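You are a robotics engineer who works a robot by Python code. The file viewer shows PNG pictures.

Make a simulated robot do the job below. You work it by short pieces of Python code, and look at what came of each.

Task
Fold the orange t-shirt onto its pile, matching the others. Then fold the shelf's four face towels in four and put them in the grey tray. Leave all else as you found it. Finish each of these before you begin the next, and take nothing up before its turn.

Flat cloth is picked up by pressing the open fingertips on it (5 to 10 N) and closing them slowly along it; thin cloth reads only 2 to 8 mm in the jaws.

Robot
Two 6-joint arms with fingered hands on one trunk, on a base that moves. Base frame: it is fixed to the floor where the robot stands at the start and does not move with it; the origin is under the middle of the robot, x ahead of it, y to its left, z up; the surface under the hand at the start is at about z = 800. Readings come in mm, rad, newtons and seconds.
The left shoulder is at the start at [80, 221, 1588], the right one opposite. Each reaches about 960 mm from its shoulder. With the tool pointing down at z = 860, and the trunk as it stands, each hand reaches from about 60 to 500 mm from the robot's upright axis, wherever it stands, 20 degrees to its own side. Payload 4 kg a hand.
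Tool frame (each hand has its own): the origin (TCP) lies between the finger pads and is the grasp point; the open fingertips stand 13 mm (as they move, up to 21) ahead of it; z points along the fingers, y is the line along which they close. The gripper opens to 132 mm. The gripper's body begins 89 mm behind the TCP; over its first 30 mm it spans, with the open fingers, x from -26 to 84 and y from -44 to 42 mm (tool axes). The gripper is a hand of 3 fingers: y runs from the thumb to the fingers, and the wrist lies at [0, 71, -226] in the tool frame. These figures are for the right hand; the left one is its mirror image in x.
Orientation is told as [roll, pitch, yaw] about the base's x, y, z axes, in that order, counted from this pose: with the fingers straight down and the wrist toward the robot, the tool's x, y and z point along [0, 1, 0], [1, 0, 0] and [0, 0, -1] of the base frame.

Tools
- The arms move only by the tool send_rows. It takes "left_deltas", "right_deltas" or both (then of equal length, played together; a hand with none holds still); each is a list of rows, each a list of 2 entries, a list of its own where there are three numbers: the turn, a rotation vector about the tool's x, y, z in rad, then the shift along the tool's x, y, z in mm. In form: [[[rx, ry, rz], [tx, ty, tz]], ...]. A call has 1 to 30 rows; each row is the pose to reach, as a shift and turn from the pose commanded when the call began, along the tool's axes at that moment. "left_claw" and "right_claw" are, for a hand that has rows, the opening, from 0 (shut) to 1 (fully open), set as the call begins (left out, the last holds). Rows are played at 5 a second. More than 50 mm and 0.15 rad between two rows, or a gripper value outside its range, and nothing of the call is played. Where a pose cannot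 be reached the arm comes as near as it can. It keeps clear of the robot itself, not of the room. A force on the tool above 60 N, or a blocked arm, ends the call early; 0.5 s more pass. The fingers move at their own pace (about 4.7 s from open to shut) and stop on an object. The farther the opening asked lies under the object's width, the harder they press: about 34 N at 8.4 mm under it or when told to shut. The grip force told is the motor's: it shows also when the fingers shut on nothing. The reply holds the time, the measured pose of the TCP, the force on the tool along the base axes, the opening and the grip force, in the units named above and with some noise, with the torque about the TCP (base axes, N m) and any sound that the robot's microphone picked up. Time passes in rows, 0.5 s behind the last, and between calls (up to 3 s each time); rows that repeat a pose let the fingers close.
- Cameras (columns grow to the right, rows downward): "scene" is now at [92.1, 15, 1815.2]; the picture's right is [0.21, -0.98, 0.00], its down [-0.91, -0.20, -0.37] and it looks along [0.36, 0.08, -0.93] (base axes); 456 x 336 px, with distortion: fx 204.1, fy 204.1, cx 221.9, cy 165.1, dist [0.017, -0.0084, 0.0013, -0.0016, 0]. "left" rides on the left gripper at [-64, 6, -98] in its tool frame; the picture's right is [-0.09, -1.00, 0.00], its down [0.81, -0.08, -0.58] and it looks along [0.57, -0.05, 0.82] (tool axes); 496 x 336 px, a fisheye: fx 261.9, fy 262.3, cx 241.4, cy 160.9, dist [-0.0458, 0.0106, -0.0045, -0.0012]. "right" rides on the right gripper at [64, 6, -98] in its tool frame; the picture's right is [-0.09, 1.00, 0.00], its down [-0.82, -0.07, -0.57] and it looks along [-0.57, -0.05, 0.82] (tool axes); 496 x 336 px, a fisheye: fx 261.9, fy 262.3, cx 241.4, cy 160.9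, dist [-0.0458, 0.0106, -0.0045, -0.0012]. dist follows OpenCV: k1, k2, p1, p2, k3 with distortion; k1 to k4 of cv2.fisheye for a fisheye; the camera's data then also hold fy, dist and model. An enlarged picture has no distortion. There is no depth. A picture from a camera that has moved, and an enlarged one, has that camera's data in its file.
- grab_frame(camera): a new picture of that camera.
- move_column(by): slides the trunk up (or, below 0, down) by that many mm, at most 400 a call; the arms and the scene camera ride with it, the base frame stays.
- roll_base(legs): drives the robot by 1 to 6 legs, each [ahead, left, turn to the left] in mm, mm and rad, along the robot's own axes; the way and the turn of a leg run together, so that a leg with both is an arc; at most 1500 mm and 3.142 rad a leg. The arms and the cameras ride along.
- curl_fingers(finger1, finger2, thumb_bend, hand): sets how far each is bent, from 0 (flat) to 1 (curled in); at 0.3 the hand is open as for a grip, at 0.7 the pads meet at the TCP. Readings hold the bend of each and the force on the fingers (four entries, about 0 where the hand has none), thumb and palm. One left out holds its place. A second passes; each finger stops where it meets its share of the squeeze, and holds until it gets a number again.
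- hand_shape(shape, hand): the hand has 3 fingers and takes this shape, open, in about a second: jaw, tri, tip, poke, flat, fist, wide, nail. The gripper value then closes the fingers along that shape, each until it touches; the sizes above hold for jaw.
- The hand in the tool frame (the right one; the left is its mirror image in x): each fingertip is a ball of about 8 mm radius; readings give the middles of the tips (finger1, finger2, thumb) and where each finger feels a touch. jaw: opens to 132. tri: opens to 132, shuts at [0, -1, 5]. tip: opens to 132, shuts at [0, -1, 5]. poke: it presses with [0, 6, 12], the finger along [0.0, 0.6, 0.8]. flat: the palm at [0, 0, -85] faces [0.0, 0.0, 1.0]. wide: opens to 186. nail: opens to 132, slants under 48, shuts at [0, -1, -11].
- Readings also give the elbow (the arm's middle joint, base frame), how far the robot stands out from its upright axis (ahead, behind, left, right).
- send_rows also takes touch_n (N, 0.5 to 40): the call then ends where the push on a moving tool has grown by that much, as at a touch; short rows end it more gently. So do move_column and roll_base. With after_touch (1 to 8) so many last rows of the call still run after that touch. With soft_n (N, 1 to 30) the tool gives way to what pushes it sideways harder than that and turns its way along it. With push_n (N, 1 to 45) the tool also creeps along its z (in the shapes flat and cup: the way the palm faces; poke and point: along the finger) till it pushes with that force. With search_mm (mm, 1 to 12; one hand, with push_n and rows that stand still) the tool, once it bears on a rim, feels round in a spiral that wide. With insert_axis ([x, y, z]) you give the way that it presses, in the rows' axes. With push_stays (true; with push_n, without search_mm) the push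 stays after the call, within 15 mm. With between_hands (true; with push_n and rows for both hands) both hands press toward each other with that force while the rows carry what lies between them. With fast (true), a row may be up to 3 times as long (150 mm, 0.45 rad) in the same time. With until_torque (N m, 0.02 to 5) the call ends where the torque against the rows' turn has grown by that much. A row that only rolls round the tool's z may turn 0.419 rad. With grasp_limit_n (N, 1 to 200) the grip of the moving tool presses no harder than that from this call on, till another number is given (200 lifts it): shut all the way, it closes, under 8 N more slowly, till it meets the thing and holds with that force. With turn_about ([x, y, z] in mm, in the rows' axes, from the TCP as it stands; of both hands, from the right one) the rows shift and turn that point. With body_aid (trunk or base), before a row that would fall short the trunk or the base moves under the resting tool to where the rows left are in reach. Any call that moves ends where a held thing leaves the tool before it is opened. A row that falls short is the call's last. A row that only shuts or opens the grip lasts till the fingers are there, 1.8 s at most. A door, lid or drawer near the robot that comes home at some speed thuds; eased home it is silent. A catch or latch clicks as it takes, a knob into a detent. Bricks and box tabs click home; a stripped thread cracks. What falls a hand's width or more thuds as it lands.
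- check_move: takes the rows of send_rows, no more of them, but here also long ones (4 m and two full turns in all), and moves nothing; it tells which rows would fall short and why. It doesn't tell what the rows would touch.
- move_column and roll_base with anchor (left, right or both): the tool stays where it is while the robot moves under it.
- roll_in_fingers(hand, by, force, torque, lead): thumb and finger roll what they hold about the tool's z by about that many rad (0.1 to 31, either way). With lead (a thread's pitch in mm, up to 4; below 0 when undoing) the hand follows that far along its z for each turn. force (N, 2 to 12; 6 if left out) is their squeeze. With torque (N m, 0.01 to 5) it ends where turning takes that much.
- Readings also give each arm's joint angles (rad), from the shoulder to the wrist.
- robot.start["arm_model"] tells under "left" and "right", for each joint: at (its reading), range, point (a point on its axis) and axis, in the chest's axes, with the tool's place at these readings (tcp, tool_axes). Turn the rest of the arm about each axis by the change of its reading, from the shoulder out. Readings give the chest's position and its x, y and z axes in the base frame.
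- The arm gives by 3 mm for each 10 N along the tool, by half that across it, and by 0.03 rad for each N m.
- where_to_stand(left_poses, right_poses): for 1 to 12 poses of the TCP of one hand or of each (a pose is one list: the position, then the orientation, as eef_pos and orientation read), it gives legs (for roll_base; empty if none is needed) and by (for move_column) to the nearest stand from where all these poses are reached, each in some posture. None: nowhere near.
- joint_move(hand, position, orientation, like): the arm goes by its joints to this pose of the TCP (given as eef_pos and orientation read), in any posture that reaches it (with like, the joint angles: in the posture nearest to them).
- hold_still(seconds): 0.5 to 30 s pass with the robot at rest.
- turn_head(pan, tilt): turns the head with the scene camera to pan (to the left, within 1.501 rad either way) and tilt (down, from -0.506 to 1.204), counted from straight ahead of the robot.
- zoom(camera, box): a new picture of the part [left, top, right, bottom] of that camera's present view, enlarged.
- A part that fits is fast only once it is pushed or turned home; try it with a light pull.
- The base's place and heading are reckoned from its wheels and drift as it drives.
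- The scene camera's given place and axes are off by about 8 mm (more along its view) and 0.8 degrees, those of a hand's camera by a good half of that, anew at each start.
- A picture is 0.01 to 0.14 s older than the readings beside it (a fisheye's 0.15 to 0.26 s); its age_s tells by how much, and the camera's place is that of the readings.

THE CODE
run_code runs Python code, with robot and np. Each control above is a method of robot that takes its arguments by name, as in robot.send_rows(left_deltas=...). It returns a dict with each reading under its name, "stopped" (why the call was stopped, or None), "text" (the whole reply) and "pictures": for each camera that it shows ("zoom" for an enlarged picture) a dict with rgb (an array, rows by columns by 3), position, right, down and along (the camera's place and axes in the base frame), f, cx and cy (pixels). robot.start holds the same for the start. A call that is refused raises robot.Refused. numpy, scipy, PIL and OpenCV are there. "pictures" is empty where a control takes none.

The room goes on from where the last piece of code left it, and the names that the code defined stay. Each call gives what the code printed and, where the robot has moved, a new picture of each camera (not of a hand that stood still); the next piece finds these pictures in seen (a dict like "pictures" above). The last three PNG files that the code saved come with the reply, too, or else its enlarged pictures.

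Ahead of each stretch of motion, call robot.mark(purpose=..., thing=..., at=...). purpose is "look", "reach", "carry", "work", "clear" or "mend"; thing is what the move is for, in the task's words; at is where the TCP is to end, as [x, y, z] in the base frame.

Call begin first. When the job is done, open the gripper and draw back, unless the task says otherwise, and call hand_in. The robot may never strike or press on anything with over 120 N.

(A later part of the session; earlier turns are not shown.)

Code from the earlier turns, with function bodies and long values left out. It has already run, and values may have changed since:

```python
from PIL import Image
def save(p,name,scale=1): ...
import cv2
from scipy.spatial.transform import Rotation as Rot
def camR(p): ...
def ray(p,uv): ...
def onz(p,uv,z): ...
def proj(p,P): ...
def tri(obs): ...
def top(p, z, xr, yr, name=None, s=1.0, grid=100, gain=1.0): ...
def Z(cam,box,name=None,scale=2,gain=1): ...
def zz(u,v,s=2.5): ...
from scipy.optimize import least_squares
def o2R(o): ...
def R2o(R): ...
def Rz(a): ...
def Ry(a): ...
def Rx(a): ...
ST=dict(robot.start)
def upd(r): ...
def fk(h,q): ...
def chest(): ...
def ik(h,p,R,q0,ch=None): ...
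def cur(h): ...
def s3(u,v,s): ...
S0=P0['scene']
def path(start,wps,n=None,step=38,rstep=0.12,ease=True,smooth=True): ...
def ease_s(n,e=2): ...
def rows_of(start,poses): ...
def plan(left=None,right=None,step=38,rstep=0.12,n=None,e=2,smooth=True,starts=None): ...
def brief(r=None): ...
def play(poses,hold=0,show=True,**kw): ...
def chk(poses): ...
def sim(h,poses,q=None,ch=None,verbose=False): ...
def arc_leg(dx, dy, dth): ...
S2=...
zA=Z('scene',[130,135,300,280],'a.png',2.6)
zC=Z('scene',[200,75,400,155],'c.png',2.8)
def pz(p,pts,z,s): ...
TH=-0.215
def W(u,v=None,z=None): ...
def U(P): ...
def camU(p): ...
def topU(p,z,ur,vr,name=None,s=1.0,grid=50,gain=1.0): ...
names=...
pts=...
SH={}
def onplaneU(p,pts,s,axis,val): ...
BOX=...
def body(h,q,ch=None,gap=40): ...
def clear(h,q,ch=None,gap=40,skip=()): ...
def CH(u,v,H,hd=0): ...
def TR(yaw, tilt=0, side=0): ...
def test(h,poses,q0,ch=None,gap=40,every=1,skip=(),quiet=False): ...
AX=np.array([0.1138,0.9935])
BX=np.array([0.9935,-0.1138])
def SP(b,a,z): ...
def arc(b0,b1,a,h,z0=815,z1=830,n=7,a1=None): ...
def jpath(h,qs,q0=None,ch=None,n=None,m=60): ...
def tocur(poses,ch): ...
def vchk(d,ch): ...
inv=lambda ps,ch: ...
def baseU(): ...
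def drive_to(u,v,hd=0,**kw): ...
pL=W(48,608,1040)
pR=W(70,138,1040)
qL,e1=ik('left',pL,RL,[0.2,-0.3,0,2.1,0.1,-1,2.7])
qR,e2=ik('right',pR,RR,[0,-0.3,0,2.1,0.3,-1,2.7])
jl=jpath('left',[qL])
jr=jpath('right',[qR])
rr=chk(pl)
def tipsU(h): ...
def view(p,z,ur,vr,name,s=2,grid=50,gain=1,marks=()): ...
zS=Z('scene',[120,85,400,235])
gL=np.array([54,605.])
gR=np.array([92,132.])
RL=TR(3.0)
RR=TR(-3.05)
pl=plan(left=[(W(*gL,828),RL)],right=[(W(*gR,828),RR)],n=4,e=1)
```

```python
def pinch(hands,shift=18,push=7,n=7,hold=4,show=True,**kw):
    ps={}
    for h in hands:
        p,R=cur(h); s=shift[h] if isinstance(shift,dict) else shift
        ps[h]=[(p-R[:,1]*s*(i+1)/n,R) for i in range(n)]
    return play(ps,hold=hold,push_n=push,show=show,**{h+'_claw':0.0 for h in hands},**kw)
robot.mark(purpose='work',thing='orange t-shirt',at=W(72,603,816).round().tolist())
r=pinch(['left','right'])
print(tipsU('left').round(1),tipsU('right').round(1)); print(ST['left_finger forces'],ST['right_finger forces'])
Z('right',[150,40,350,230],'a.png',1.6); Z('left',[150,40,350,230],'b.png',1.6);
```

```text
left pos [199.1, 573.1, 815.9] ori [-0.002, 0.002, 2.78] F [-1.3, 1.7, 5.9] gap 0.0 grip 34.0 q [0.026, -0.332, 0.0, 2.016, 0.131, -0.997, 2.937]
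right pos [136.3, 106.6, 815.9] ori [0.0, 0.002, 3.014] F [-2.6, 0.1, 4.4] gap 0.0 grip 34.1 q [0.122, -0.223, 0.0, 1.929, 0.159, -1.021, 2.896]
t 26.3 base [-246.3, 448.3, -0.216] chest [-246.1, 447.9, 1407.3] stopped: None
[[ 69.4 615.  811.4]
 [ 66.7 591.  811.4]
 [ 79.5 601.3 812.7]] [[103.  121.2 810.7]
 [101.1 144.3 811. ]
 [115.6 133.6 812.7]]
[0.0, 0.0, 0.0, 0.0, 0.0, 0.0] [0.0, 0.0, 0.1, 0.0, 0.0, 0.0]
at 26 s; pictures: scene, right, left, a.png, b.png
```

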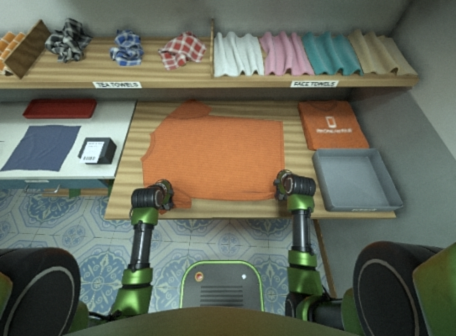

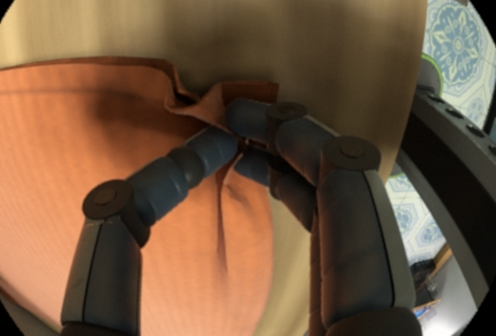

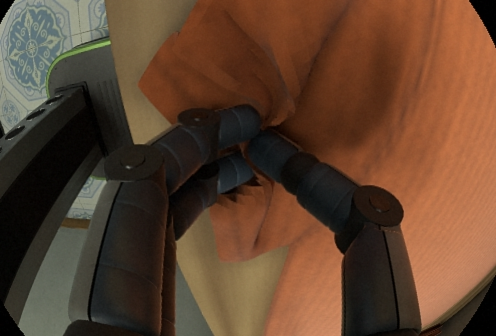

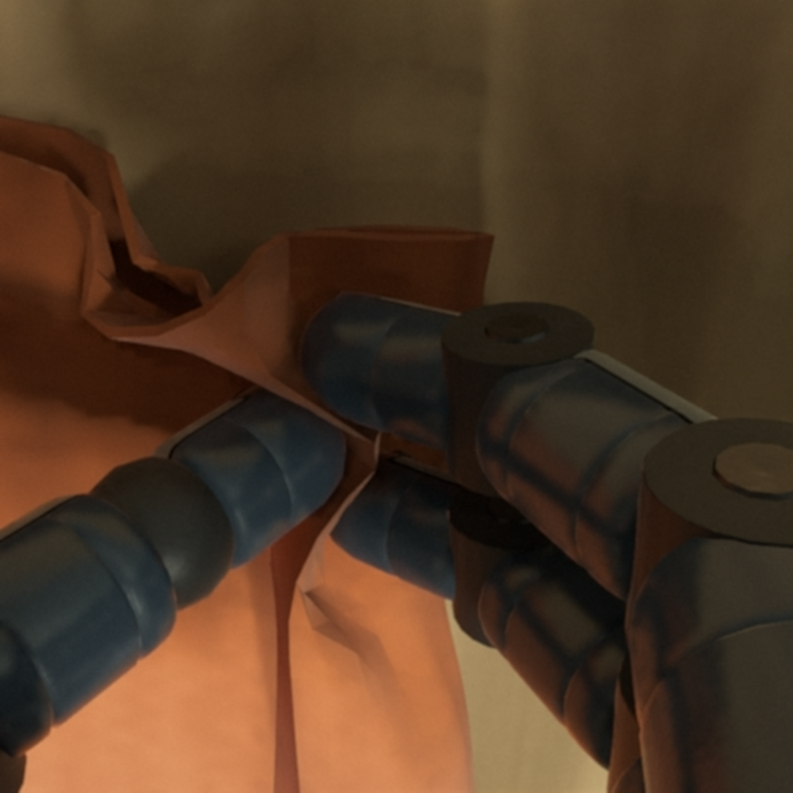

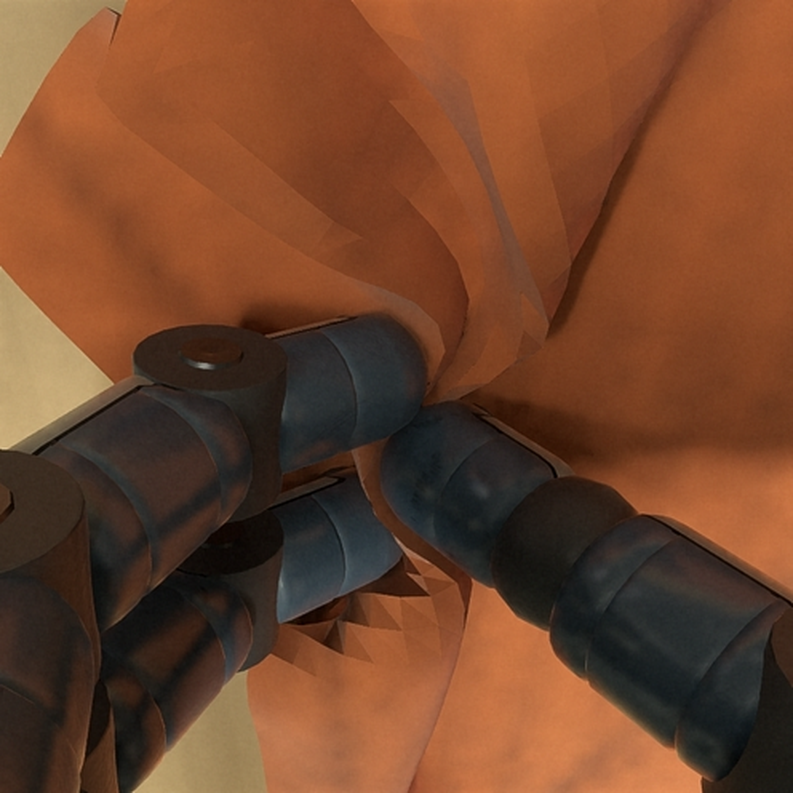

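```python
CORR=np.zeros(6)
def fix(p,c=None):
    c=CORR if c is None else c
    Rc=camR(p); q=dict(p); Rn=Rc@Rot.from_rotvec(c[:3]).as_matrix()
    q['position']=np.array(p['position'])+Rc@c[3:]; q['right'],q['down'],q['along']=Rn.T
    return q
pzS=lambda u,v:proj(zS,W(u,v,803))[0]
known=[(zA,s3(979,691,2.6),(58,101)),(zA,s3(466,707,2.6),(55,500)),(zA,s3(453,641,2.6),(104,516)),(zS,pzS(38,509),(55,500)),(zS,pzS(86,519),(104,516)),(zS,pzS(-27,645),(-8,648))]
pairs=[((zA,s3(210,247,2.6)),(zS,pzS(436,764))),((zA,s3(162,403,2.6)),(zS,pzS(287,783))),((zA,s3(956,154,2.6)),(zS,pzS(527,57))),((zA,s3(540,120,2.6)),(zS,pzS(571,462))),((S0,s3(752,490,3)),(zS,pzS(527,57)))]
def res(c):
    o=[c[:3]/0.010,c[3:]/np.array([5,5,10])]
    for p,uv,t in known: o.append((U(onz(fix(p,c),uv,803))[0,:2]-t)/3)
    for (p,a),(q,b) in pairs: o.append((onz(fix(p,c),a,803)-onz(fix(q,c),b,803))[0,:2]/4)
    return np.concatenate(o)
s=least_squares(res,np.zeros(6),x_scale=[.01]*3+[5]*3); CORR=s.x; print(CORR.round(4),res(CORR).round(1))
for n,X in zip(names,U(pz(fix(zA),pts,803,2.6))): SH[n]=X; print(n,X.round())
print('shelf',U(pz(fix(zC),[(640,640),(1249,627),(77,624),(72,346)],1170,2.8)).round())
for n,a,b in [('label L',(697,455),(787,402)),('div foot',(489,355),(588,395)),('div top front',(474,322),(586,365)),('tray corner',(775,633),(857,539)),('back corner',(1140,400),(1043,258))]:
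    X,e=tri([(fix(S0),s3(*a,3)),(fix(S2),s3(*b,2.8))]); print(n,np.round(e,1),'uv',U(X).round())
view(fix(zS),803,(-60,740),(-380,900),'c.png',1,50)
```

```text
[ 4.40000e-03  1.40000e-03 -3.00000e-04  2.61830e+00 -9.35180e+00
  1.25957e+01] [ 0.4  0.1 -0.   0.5 -1.9  1.3 -0.1  2.2 -0.3  0.7 -0.6 -0.5 -0.2  1.4
 -0.6 -0.6 -0.7 -2.9  0.5 -0.2 -0.  -0.1 -0.5 -0.3  0.1 -0.6  0.2  4.4]
neck far [453. 758. 803.]
neck near [303. 776. 803.]
shoulder near [162. 732. 803.]
sleeve tip near [-11. 641. 803.]
sleeve low near [ 54. 502. 803.]
armpit near [102. 515. 803.]
hem near [ 58. 108. 803.]
hem far [541.  52. 803.]
armpit far [587. 455. 803.]
shoulder far [577. 684. 803.]
table edge1 [  8. 772. 803.]
table edge2 [ 16. -15. 803.]
table left [202. 869. 803.]
shelf [[ 403.   61. 1170.]
 [ 406. -318. 1170.]
 [ 422.  407. 1170.]
 [ 668.  411. 1170.]]
label L [3.1 3.1] uv [ 399.  135. 1164.]
div foot [1.1 1.1] uv [ 408.  415. 1178.]
div top front [1.3 1.3] uv [ 407.  414. 1243.]
tray corner [2.7 2.7] uv [309. -48. 874.]
back corner [2.3 2.3] uv [ 656. -305. 1195.]
at 26 s; pictures: c.png
```

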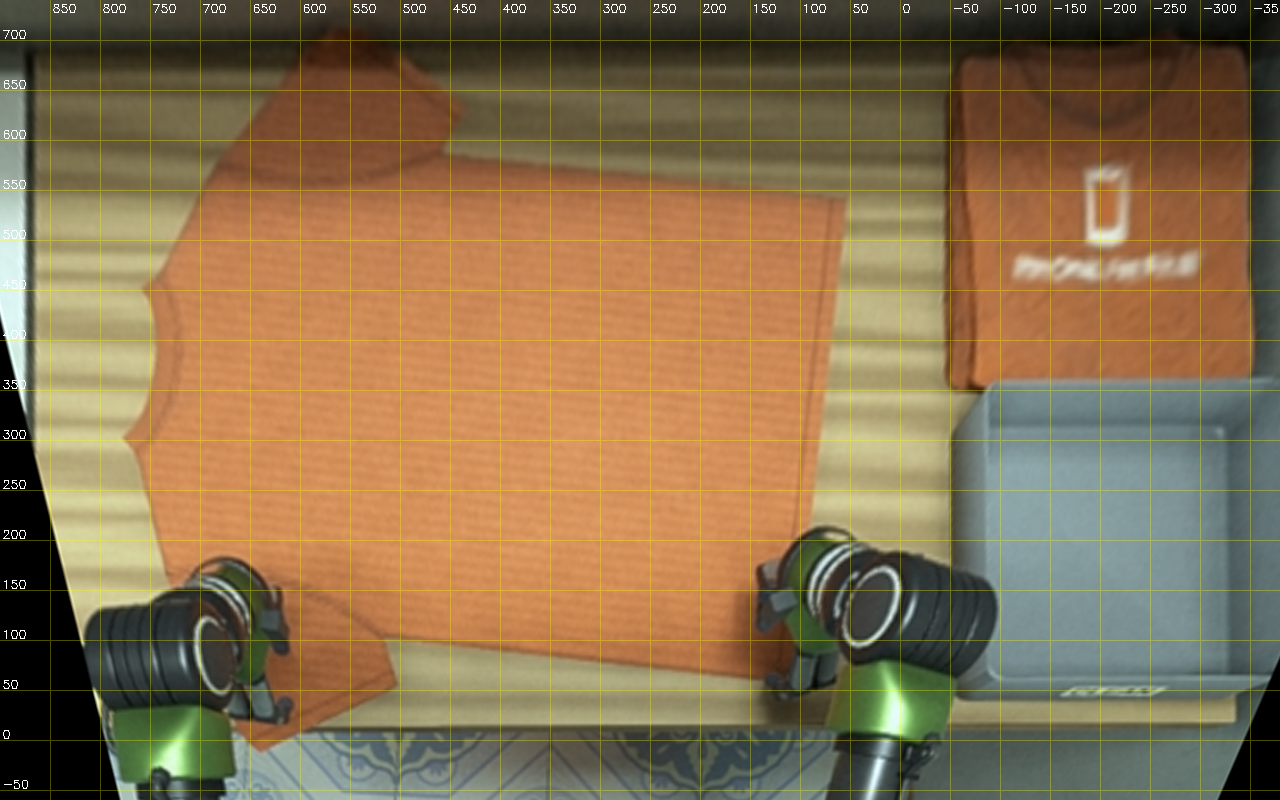

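```python
HC=np.array([300,80.])
BOX.update({'table':([12,-335,760],[700,875,801]),'shelf':([394,-335,1123],[700,1900,1175]),'back':([688,-400,0],[900,2500,2500]),'right':([-2000,-600,0],[900,-328,2500]),'tray':([35,-335,800],[318,-50,870]),'div':([402,408,1170],[700,424,1246])})
def BA(P): x=U(P)[:2]-HC; return np.array([x@BX,x@AX])
bL,aL_=BA(cur('left')[0]); bR,aR_=BA(cur('right')[0]); print(bL,aL_,bR,aR_)
wl=[(p,TR(y,t)) for p,y,t in zip(arc(bL,-280-bL-6,aL_,115,816,828,n=9),np.linspace(3.0,2.85,9),np.linspace(0,-0.15,9))][1:]
wr=[(p,TR(-3.05,t)) for p,t in zip(arc(bR,-88,aR_,42,816,824,n=9),np.linspace(0,-0.15,9))][1:]
pl=plan(left=wl,right=wr,n=18)
test('left',pl['left'],ST['left_joint angles'],quiet=True,gap=0); test('right',pl['right'],ST['right_joint angles'],quiet=True,gap=0)
rr=chk(pl)
def survey(name='c.png',box=[120,85,400,235],z=806,ur=(-20,720),vr=(-380,900),s=1,marks=(),gain=1):
    global zS
    zS=fix(Z('scene',box)); view(zS,z,ur,vr,name,s,50,marks=marks,gain=gain); return zS
def overlay(name,ur,vr,s,lines):
    im=np.array(Image.open(name))
    for P,Q in lines:
        P=U(P);Q=U(Q); cv2.line(im,(int((vr[1]-P[1])*s),int((ur[1]-P[0])*s)),(int((vr[1]-Q[1])*s),int((ur[1]-Q[0])*s)),(0,255,255),1)
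    Image.fromarray(im).save(name)
def shirtview(box=[125,95,310,225]):
    survey('c.png',box,808,(0,720),(0,870),1.4); overlay('c.png',(0,720),(0,870),1.4,[(SP(b,-20,0),SP(b,720,0)) for b in(-137,0,137)])
if 'every row' in rr['text']:
    robot.mark(purpose='work',thing='orange t-shirt',at=pl['left'][-1][0].round().tolist())
    play(pl); shirtview()
```

```text
-285.7201588441101 493.0688191253625 -194.40567508560872 31.30466351364707
left max err 0.0 worst (42, 'flange', 'shelf') max jump 0.14
right max err 0.0 worst (93, 'flange', 'table') max jump 0.05
every row is in reach
left fingertips at the last pose, as now bent (base frame): [[470.0, 494.0, 821.0], [459.0, 473.0, 822.0], [475.0, 478.0, 822.0]]
right fingertips at the last pose, as now bent (base frame): [[227.0, 62.0, 818.0], [230.0, 86.0, 819.0], [242.0, 72.0, 818.0]]
left pos [469.1, 481.2, 826.1] ori [0.045, -0.14, 2.632] F [-0.3, 0.5, 0.8] gap 0.0 grip 34.0 q [-0.024, 0.571, 0.0, 0.96, 0.208, -1.004, 2.827]
right pos [237.3, 73.0, 822.3] ori [-0.016, -0.15, 3.025] F [-1.2, -0.4, 2.2] gap 0.0 grip 34.2 q [0.112, 0.15, 0.0, 1.576, 0.131, -1.19, 2.922]
t 30.6 base [-246.3, 448.3, -0.216] chest [-242.7, 447.0, 1407.4] stopped: None
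at 31 s; pictures: scene, right, left, c.png
```

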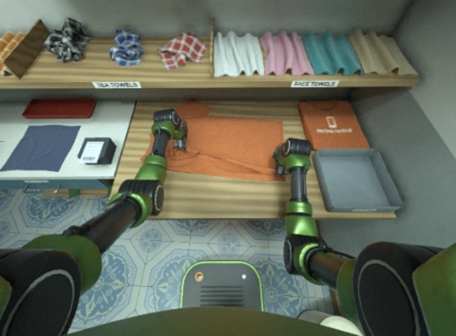

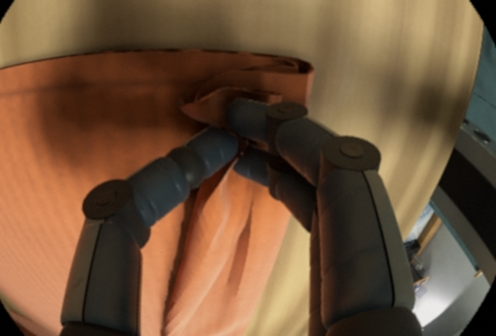

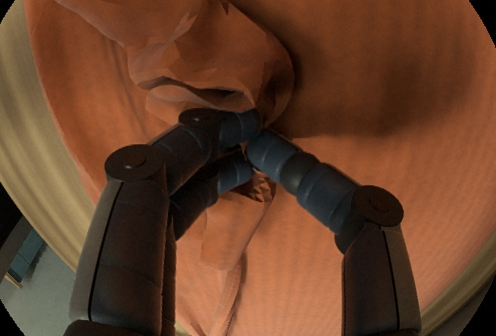

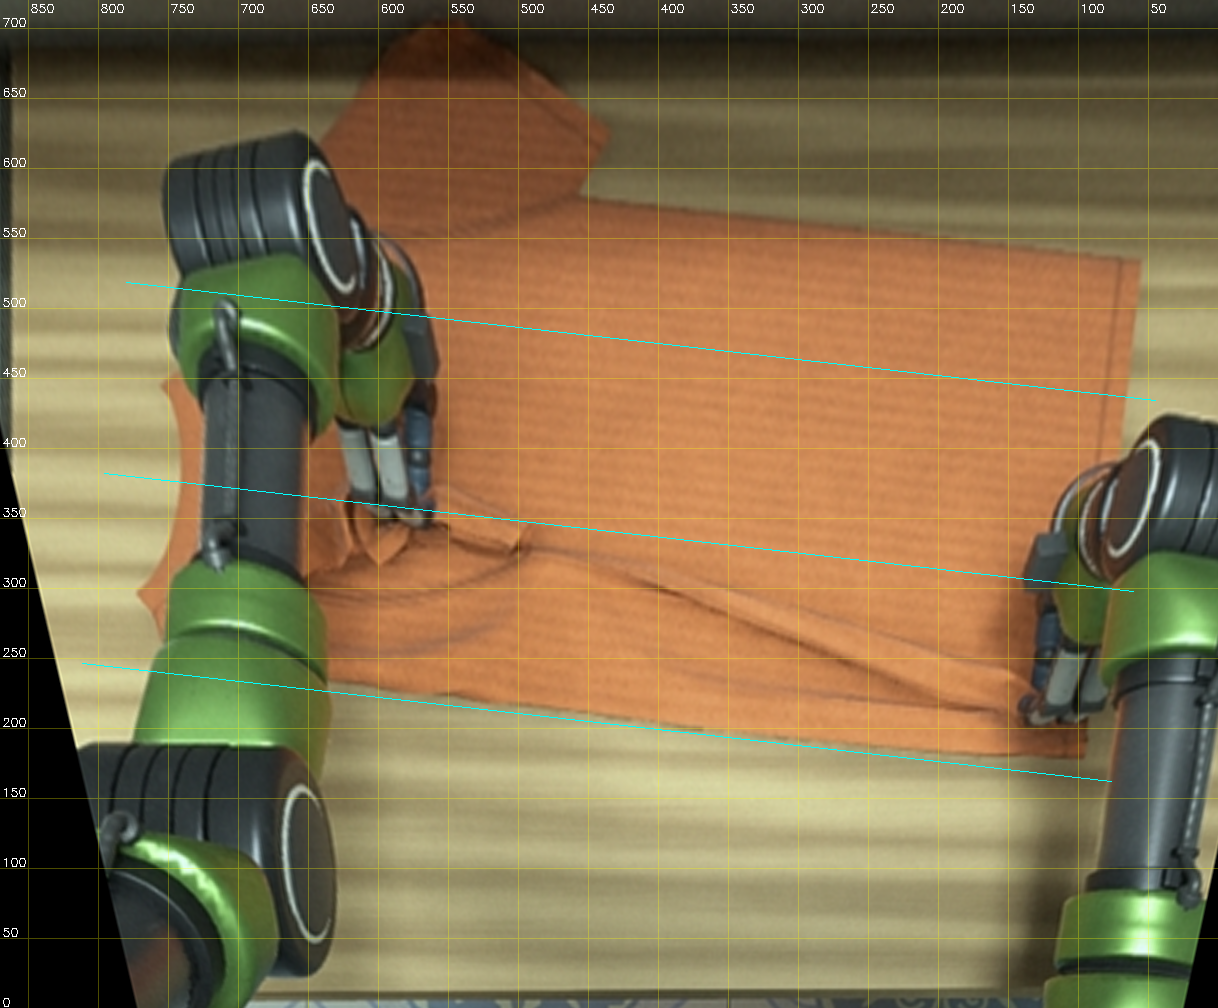

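```python
robot.mark(purpose='clear',thing='orange t-shirt',at=(cur('left')[0]+[0,0,50]).round().tolist())
ps={}
for h,du in(('left',[3,7,11,14,16,16,14,10]),('right',[-3,-5,-6,-6,-4,0,4,8])):
    p,R=cur(h); ps[h]=[(p+W(d,0,dz),R) for d,dz in zip(du,[0,1,2,4,10,22,38,48])]
play(ps,left_claw=0.28,right_claw=0.28); shirtview()
```

```text
left pos [479.6, 479.2, 873.2] ori [0.045, -0.141, 2.632] F [0.1, 0.5, -0.8] gap 37.3 grip 0.1 q [-0.023, 0.593, 0.0, 1.059, 0.194, -1.124, 2.854]
right pos [244.5, 70.6, 870.0] ori [-0.016, -0.15, 3.025] F [-1.4, -0.1, -0.3] gap 36.8 grip 0.0 q [0.112, 0.182, 0.0, 1.674, 0.126, -1.319, 2.939]
t 32.9 base [-246.3, 448.3, -0.216] chest [-242.2, 446.9, 1407.3] stopped: None
at 33 s; pictures: scene, right, left, c.png
```

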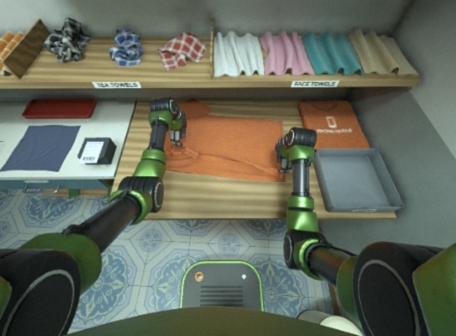

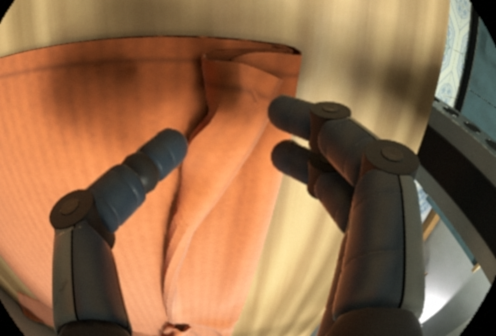

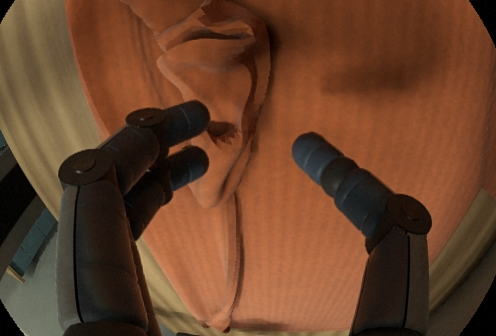

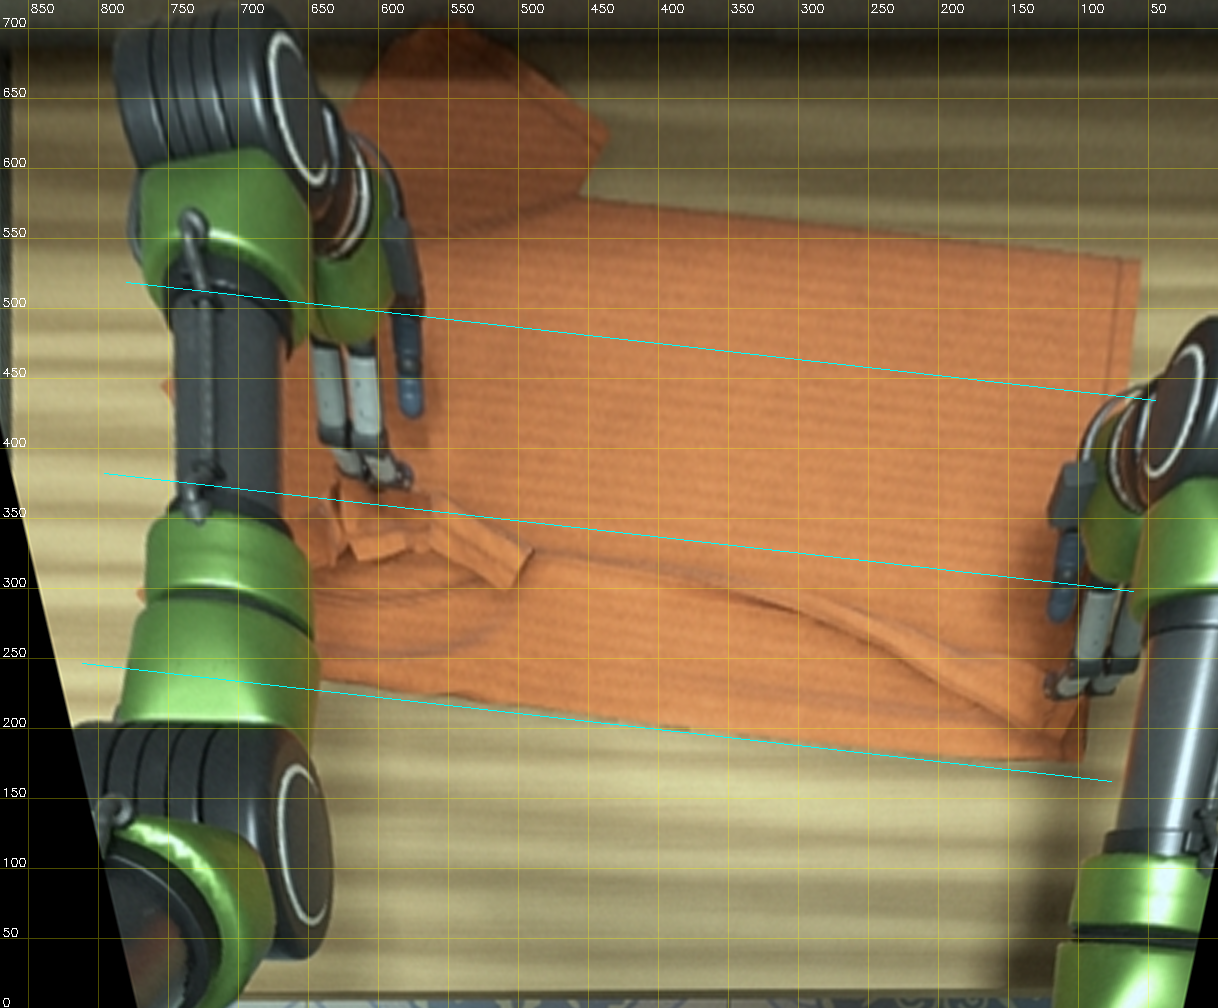

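```python
ub=-80; ch=CH(ub,385,1407)
gL=SP(273,499,816); gR=SP(229,32,816); print(U(gL),U(gR))
def farfold():
    wl=[(p,TR(y,t)) for p,y,t in zip(arc(255,28,499,85,816,830,n=9),np.linspace(2.8,2.85,9),(0,0.18,0.42,0.55,0.55,0.5,0.45,0.4,0.35))]
    wr=[(p,TR(-2.95,t)) for p,t in zip(arc(215,66,32,45,816,824,n=9),(0,0.1,0.22,0.32,0.38,0.4,0.4,0.38,0.35))]
    return wl,wr
wl,wr=farfold()
test('left',[(gL+[0,0,25],TR(2.8,0.1)),(gL,TR(2.8))]+wl,ST['left_joint angles'],ch,gap=36)
test('right',[(gR+[0,0,25],TR(-2.95,0.1)),(gR,TR(-2.95))]+wr,ST['right_joint angles'],ch,gap=36)
vchk({'left':[(gL,TR(2.8))]+wl,'right':[(gR,TR(-2.95))]+wr},ch)
print(U(cur('left')[0]),U(cur('right')[0]))
```

```text
[628.0117 544.6891 816.    ] [531.1531  85.7318 816.    ]
   [628. 545. 841.] [-0.07  0.46  1.14  0.23 -0.83  2.77] err 0.0 (14, 'wrist', 'shelf')
   [628. 545. 816.] [-0.06  0.55  0.94  0.24 -0.83  2.76] err 0.0 (15, 'flange', 'back')
   [610. 547. 816.] [-0.06  0.48  1.05  0.24 -0.87  2.77] err 0.0 (31, 'wrist', 'shelf')
   [602. 548. 850.] [-0.07  0.32  1.35  0.22 -0.82  2.77] err 0.0 (13, 'wrist', 'shelf')
   [577. 551. 880.] [-0.07  0.12  1.61  0.24 -0.65  2.73] err 0.0 (15, 'wrist', 'shelf')
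   [541. 555. 900.] [-0.07 -0.03  1.79  0.26 -0.54  2.69] err 0.0 (24, 'wrist', 'shelf')
   [497. 560. 908.] [-0.07 -0.15  1.93  0.25 -0.57  2.71] err 0.0 (39, 'flange', 'shelf')
   [454. 565. 903.] [-0.06 -0.24  2.02  0.24 -0.62  2.73] err 0.0 (55, 'flange', 'shelf')
   [418. 569. 887.] [-0.06 -0.32  2.06  0.25 -0.63  2.73] err 0.0 (79, 'flange', 'shelf')
   [393. 572. 861.] [-0.05 -0.37  2.04  0.26 -0.61  2.72] err 0.0 (107, 'flange', 'shelf')
   [385. 573. 830.] [-0.05 -0.36  1.97  0.26 -0.59  2.72] err 0.0 (97, 'flange', 'table')
left max err 0.0 worst (13, 'wrist', 'shelf') max jump 0.29
   [531.  86. 841.] [ 0.2   0.19  1.53  0.32 -0.98  2.67] err 0.0 (12, 'wrist', 'shelf')
   [531.  86. 816.] [ 0.19  0.25  1.4   0.29 -1.01  2.68] err 0.0 (29, 'wrist', 'shelf')
   [517.  87. 816.] [ 0.19  0.21  1.45  0.29 -1.02  2.69] err 0.0 (29, 'wrist', 'shelf')
   [512.  88. 834.] [ 0.21  0.13  1.58  0.32 -0.98  2.66] err 0.0 (18, 'wrist', 'shelf')
   [496.  90. 850.] [ 0.22  0.02  1.72  0.38 -0.9   2.61] err 0.0 (14, 'wrist', 'shelf')
   [472.  93. 861.] [ 0.24 -0.09  1.84  0.45 -0.82  2.54] err 0.0 (35, 'wrist', 'shelf')
   [443.  96. 865.] [ 0.26 -0.2   1.93  0.52 -0.76  2.47] err 0.0 (68, 'wrist', 'shelf')
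   [415.  99. 863.] [ 0.28 -0.28  1.98  0.57 -0.73  2.41] err 0.0 (95, 'flange', 'shelf')
   [391. 102. 854.] [ 0.3  -0.35  2.01  0.61 -0.71  2.35] err 0.0 (101, 'cam', 'tray')
   [375. 104. 840.] [ 0.31 -0.38  2.    0.63 -0.7   2.32] err 0.0 (91, 'cam', 'tray')
   [369. 104. 824.] [ 0.3  -0.38  1.96  0.62 -0.69  2.32] err 0.0 (83, 'cam', 'tray')
right max err 0.0 worst (12, 'wrist', 'shelf') max jump 0.14
every row is in reach
[366.32179102 570.48851472 873.2       ] [223.80839995 121.13797965 870.        ]
at 33 s; pictures: scene
```

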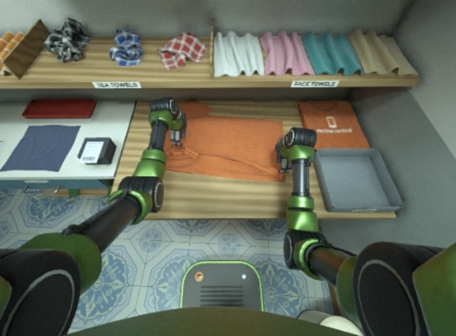

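```python
du=ub-baseU()[0]
preL=(W(612,545,853),TR(2.8,0.35)); preR=(W(520,86,850),TR(-2.95,0.3))
test('left',[preL],ST['left_joint angles'],ch,gap=36); test('right',[preR],ST['right_joint angles'],ch,gap=36)
pl=plan(left=[(preL[0]-W(du,0,0),preL[1])],right=[(preR[0]-W(du,0,0),preR[1])],n=6)
rr=chk(pl)
if 'every row' in rr['text']:
    robot.mark(purpose='reach',thing='orange t-shirt',at=preL[0].round().tolist())
    play(pl,show=False,right_claw=0.22)
    drive_to(ub,baseU()[1],baseU()[2]); brief()
    Lp=robot.grab_frame(camera='left')['pictures']['left']; Rp=robot.grab_frame(camera='right')['pictures']['right']
    view(Lp,803,(500,740),(410,680),'a.png',3,20,gain=1.3,marks=tipsU('left'))
    view(Rp,803,(420,660),(-20,220),'b.png',3,20,gain=1.3,marks=tipsU('right'))
```

```text
[612. 545. 853.] [-0.08  0.26  1.39  0.26 -0.63  2.71] err 0.0 (30, 'wrist', 'shelf')
left max err 0.0 worst (30, 'wrist', 'shelf') max jump 0
   [520.  86. 850.] [ 0.23  0.05  1.66  0.44 -0.8   2.55] err 0.0 (21, 'wrist', 'shelf')
right max err 0.0 worst (21, 'wrist', 'shelf') max jump 0
every row is in reach
left fingertips at the last pose, as now bent (base frame): [[450.0, 480.0, 842.0], [438.0, 459.0, 839.0], [487.0, 442.0, 859.0]]
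right fingertips at the last pose, as now bent (base frame): [[253.0, 16.0, 839.0], [253.0, 40.0, 836.0], [305.0, 27.0, 854.0]]
base now [-8.47020e+01  3.86938e+02  3.00000e-03] stopped None
left pos [705.1, 404.6, 855.2] ori [-0.124, 0.33, 2.566] F [0.1, 2.5, -0.8] gap 37.0 grip 0.0 q [-0.079, 0.239, 0.0, 1.421, 0.25, -0.646, 2.716]
right pos [519.0, -24.4, 851.1] ori [0.058, 0.292, 3.124] F [-2.5, -0.2, -0.3] gap 28.8 grip 0.0 q [0.23, 0.037, 0.0, 1.682, 0.436, -0.808, 2.552]
t 37.0 base [-0.2, 396.1, -0.212] chest [-1.4, 393.9, 1407.4] stopped: None
at 37 s; pictures: scene, right, left, a.png, b.png
```

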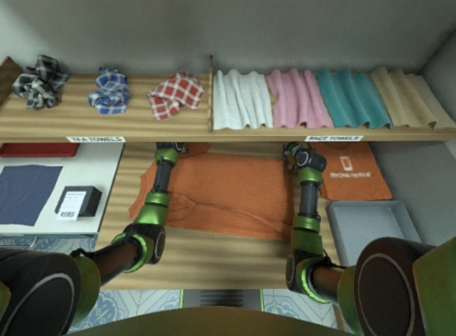

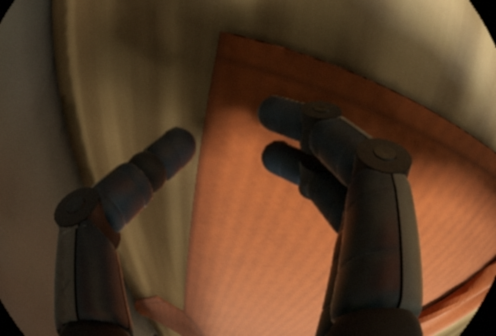

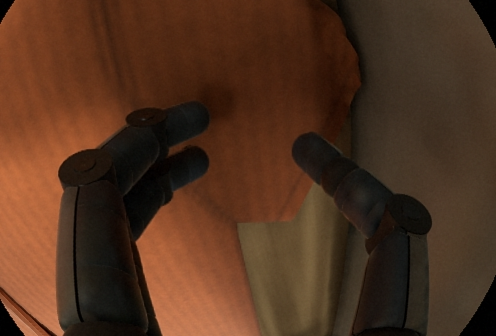

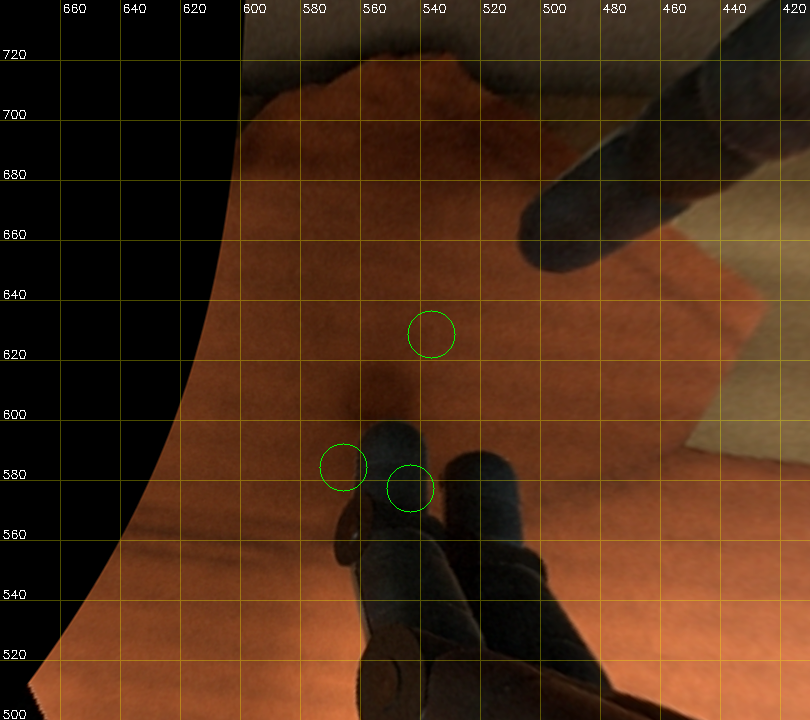

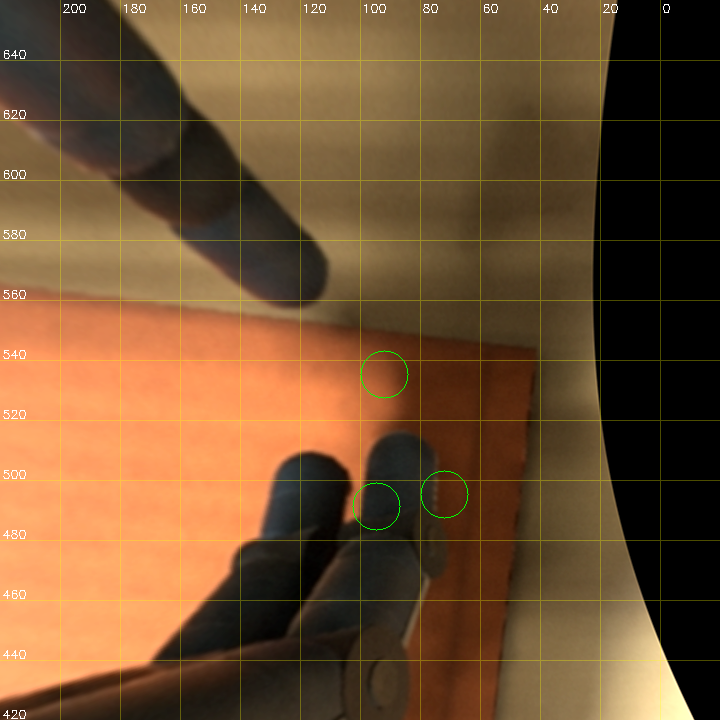

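```python
HC=np.array([304,73.]); BOX['back']=([700,-400,0],[900,2500,2500])
tl=(W(637,543,823),TR(2.8)); tr=(W(534,77,823),TR(-2.95))
ml=(W(625,544,835),TR(2.8,0.18)); mr=(W(526,81,833),TR(-2.95,0.15))
pl=plan(left=[ml,tl],right=[mr,tr],n=5,e=1)
test('left',pl['left'],ST['left_joint angles'],quiet=True); test('right',pl['right'],ST['right_joint angles'],quiet=True)
robot.mark(purpose='reach',thing='orange t-shirt',at=W(637,543,816).round().tolist())
r=play(pl,show=False); print(r['stopped'])
if not r['stopped']:
    r=play({h:[cur(h)]*6 for h in('left','right')},push_n=7)
    print(tipsU('left').round(1),tipsU('right').round(1))
    Z('right',[130,10,370,230],'a.png',1.6,1.4)
    robot.mark(purpose='work',thing='orange t-shirt',at=W(619,549,816).round().tolist())
    r=pinch(['left','right'],shift={'left':-18,'right':-14})
    Z('right',[150,40,350,230],'b.png',1.6,1.4); Z('left',[150,40,350,230],'c.png',1.6,1.4);
```

```text
left max err 0.0 worst (18, 'flange', 'back') max jump 0.14
right max err 0.0 worst (21, 'wrist', 'shelf') max jump 0.08
None
left pos [741.2, 393.9, 816.1] ori [-0.003, 0.003, 2.585] F [-0.9, 1.9, 8.4] gap 36.8 grip 0.0 q [-0.07, 0.602, 0.0, 0.852, 0.244, -0.785, 2.752]
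right pos [539.8, -39.3, 815.6] ori [-0.002, -0.002, 3.115] F [-2.6, 0.4, 7.6] gap 29.9 grip 0.1 q [0.211, 0.274, 0.0, 1.363, 0.304, -1.002, 2.662]
t 40.3 base [0.2, 396.1, -0.212] chest [-0.3, 393.9, 1407.4] stopped: None
[[618.8 562.8 811.1]
 [611.5 540.4 811.6]
 [666.2 534.  812.5]] [[516.5  61.6 811. ]
 [510.5  84.  810.7]
 [558.6  81.6 811.6]]
left pos [725.8, 403.5, 815.5] ori [-0.002, 0.0, 2.585] F [-0.7, 0.8, 4.7] gap 0.0 grip 33.8 q [-0.059, 0.532, 0.0, 0.97, 0.243, -0.838, 2.758]
right pos [526.2, -39.2, 815.3] ori [0.0, 0.002, 3.115] F [-1.4, -0.3, 4.0] gap 0.0 grip 34.1 q [0.223, 0.236, 0.0, 1.419, 0.309, -1.018, 2.655]
t 43.1 base [0.2, 396.1, -0.212] chest [0.6, 393.5, 1407.3] stopped: None
at 44 s; pictures: scene, right, left, a.png, b.png, c.png
```

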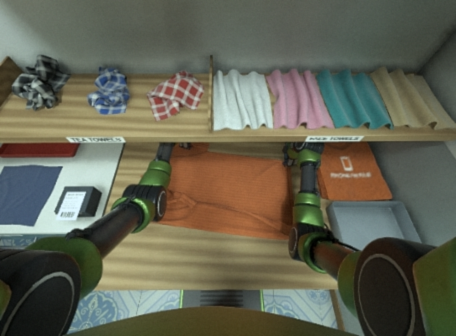

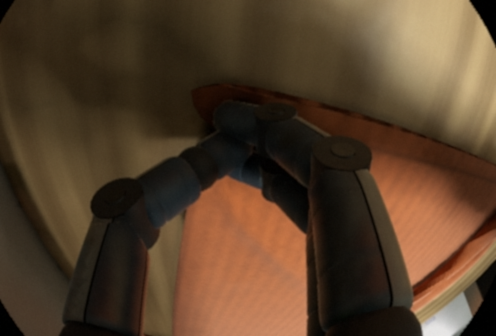

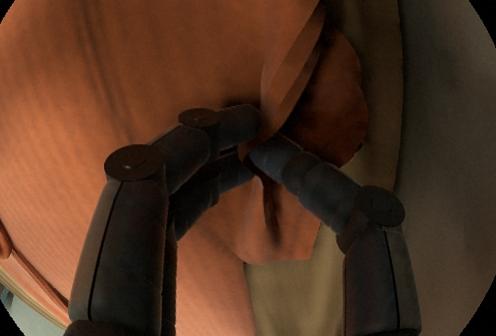

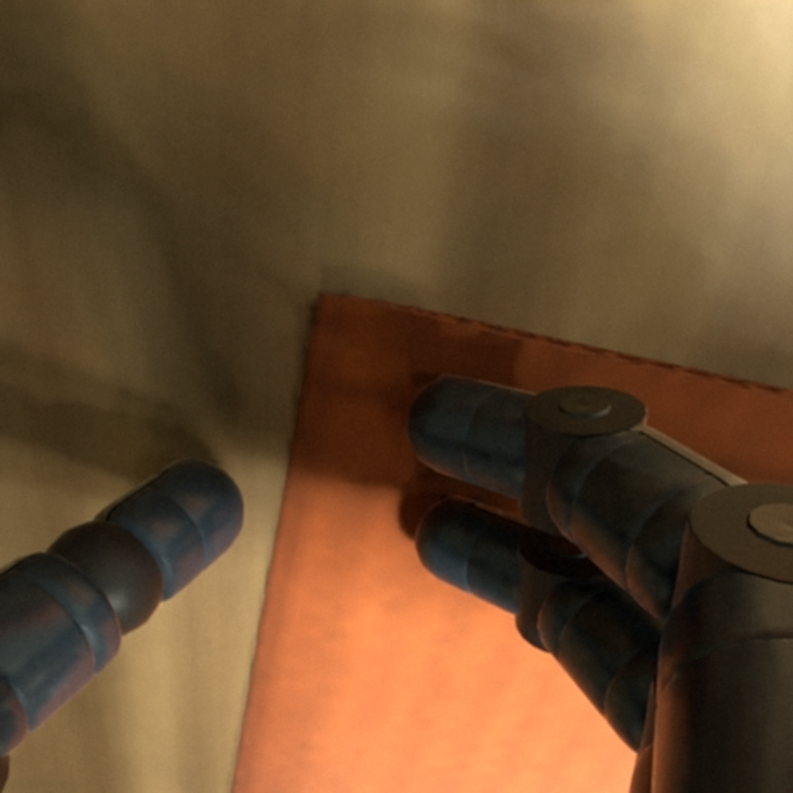

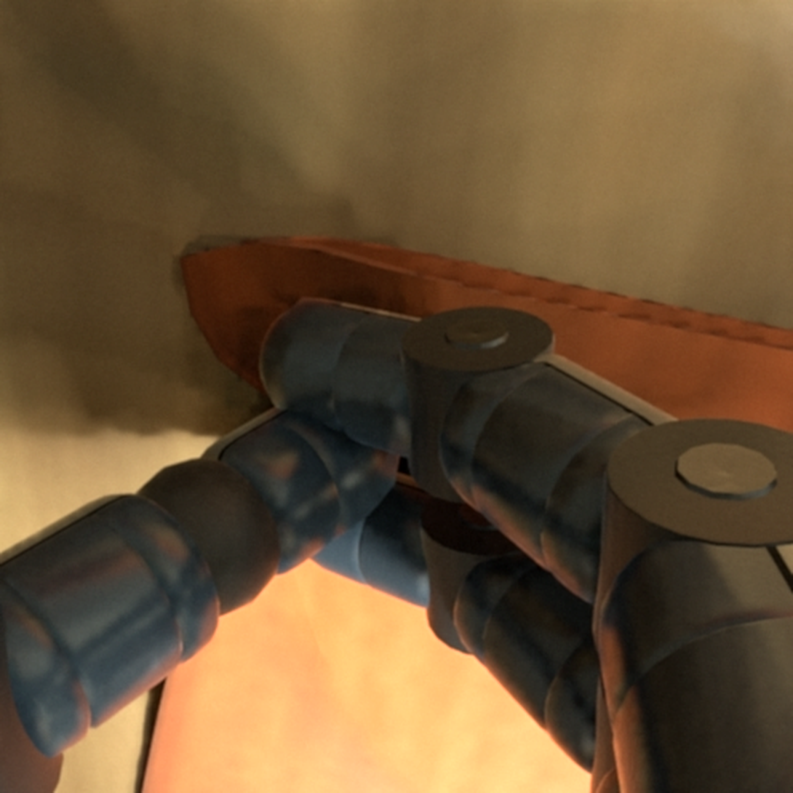

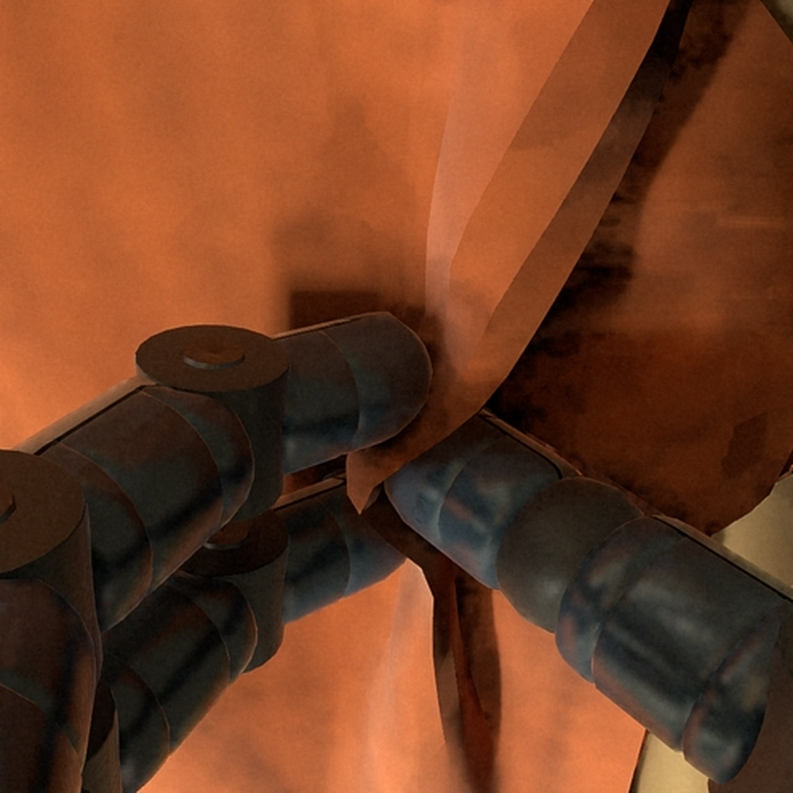

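```python
p,R=cur('right')
play(plan(right=[(p+W(-3,0,15),TR(-2.95,0.1))],n=3))
Z('right',[120,20,380,250],'b.png',1.6,1.2);
```

```text
left pos [725.9, 403.4, 815.5] ori [-0.002, 0.0, 2.585] F [-1.0, 1.5, 5.9] gap 0.0 grip 34.1 q [-0.059, 0.532, 0.0, 0.972, 0.243, -0.838, 2.758]
right pos [523.2, -37.9, 828.4] ori [0.017, 0.096, 3.122] F [-1.9, -0.4, 0.0] gap 0.0 grip 22.3 q [0.236, 0.168, 0.0, 1.524, 0.354, -0.97, 2.615]
t 49.0 base [0.2, 396.1, -0.212] chest [0.9, 393.2, 1407.4] stopped: None
at 49 s; pictures: scene, right, b.png
```

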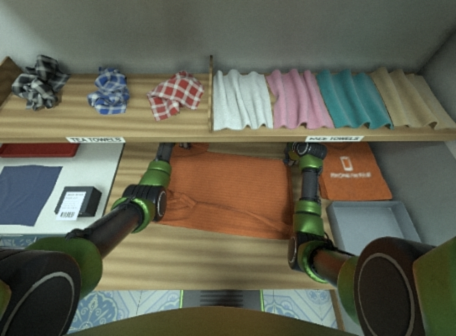

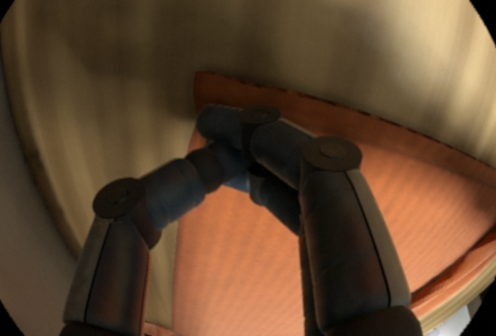

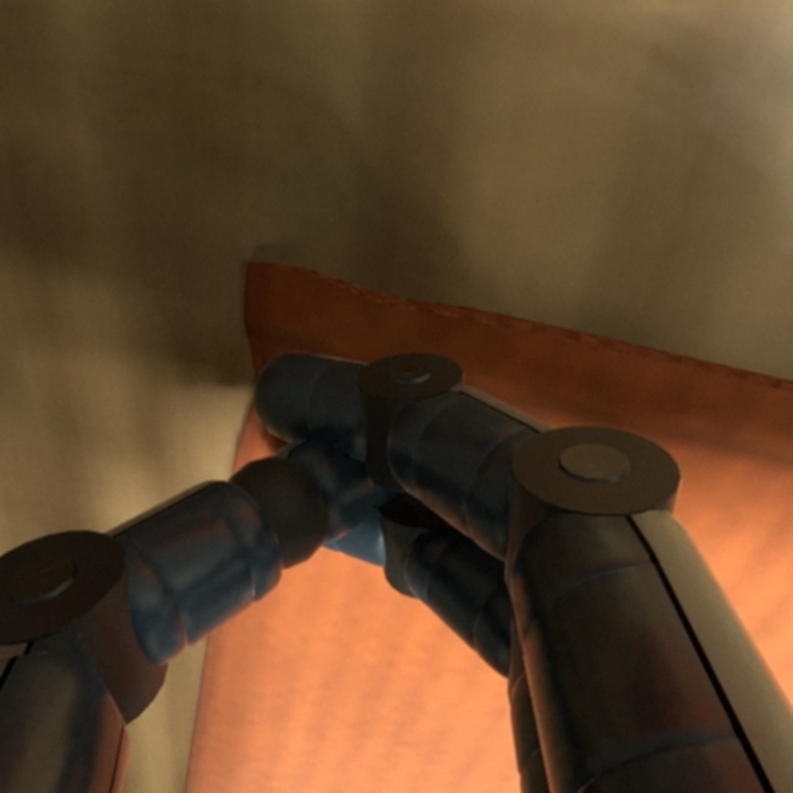

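```python
Rp=seen['right']; print(U(onz(Rp,[[196,71],[176,280]],803)).round())
e=U(onz(Rp,[[196,71],[176,280]],803)); edge=lambda v:e[0,0]+(e[1,0]-e[0,0])*(v-e[0,1])/(e[1,1]-e[0,1])
gu=edge(80)-5-27; print(gu)
robot.mark(purpose='mend',thing='orange t-shirt',at=W(gu,77,816).round().tolist())
p,R=cur('right')
pl=plan(right=[(W(gu,77,826),TR(-2.95))],n=5,e=0)
play(pl,hold=4,right_claw=0.28,show=False)
play({'right':[cur('right')]*7},push_n=7); print(tipsU('right').round(1))
Z('right',[130,10,370,230],'a.png',1.6,1.4)
r=pinch(['right'],shift=-18)
Z('right',[150,40,350,230],'b.png',1.6,1.4); print(ST['right_fingertips'],ST['left_fingertips'])
```

```text
[[546.  47. 803.]
 [570. 258. 803.]]
518.0463948141397
left pos [725.8, 403.5, 815.5] ori [-0.002, 0.0, 2.585] F [-1.2, 1.6, 5.5] gap 0.0 grip 34.0 q [-0.059, 0.532, 0.0, 0.97, 0.243, -0.838, 2.758]
right pos [521.8, -36.0, 814.9] ori [-0.003, -0.005, 3.121] F [-2.8, -0.1, 4.2] gap 31.3 grip 2.8 q [0.222, 0.225, 0.0, 1.433, 0.309, -1.028, 2.653]
t 53.9 base [0.2, 396.1, -0.212] chest [0.4, 393.5, 1407.3] stopped: None
[[498.5  60.4 811.3]
 [493.5  84.3 811.7]
 [538.   80.  812.8]]
left pos [725.9, 403.5, 815.5] ori [0.0, 0.0, 2.585] F [-0.5, 0.8, 5.4] gap 0.0 grip 34.3 q [-0.059, 0.532, 0.0, 0.97, 0.243, -0.836, 2.758]
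right pos [506.2, -35.0, 813.1] ori [-0.003, 0.002, 3.121] F [0.8, -0.2, 7.9] gap 8.7 grip 34.3 q [0.236, 0.182, 0.0, 1.484, 0.321, -1.033, 2.637]
t 56.5 base [0.2, 396.0, -0.212] chest [0.5, 393.8, 1407.4] stopped: None
[[11.9, 1.0, 1.5], [-12.9, 8.3, 1.9], [-0.4, -2.3, -2.6]] [[-12.2, 4.1, 4.7], [11.5, 2.9, 5.5], [-0.1, -7.6, 4.1]]
at 57 s; pictures: scene, right, a.png, b.png
```

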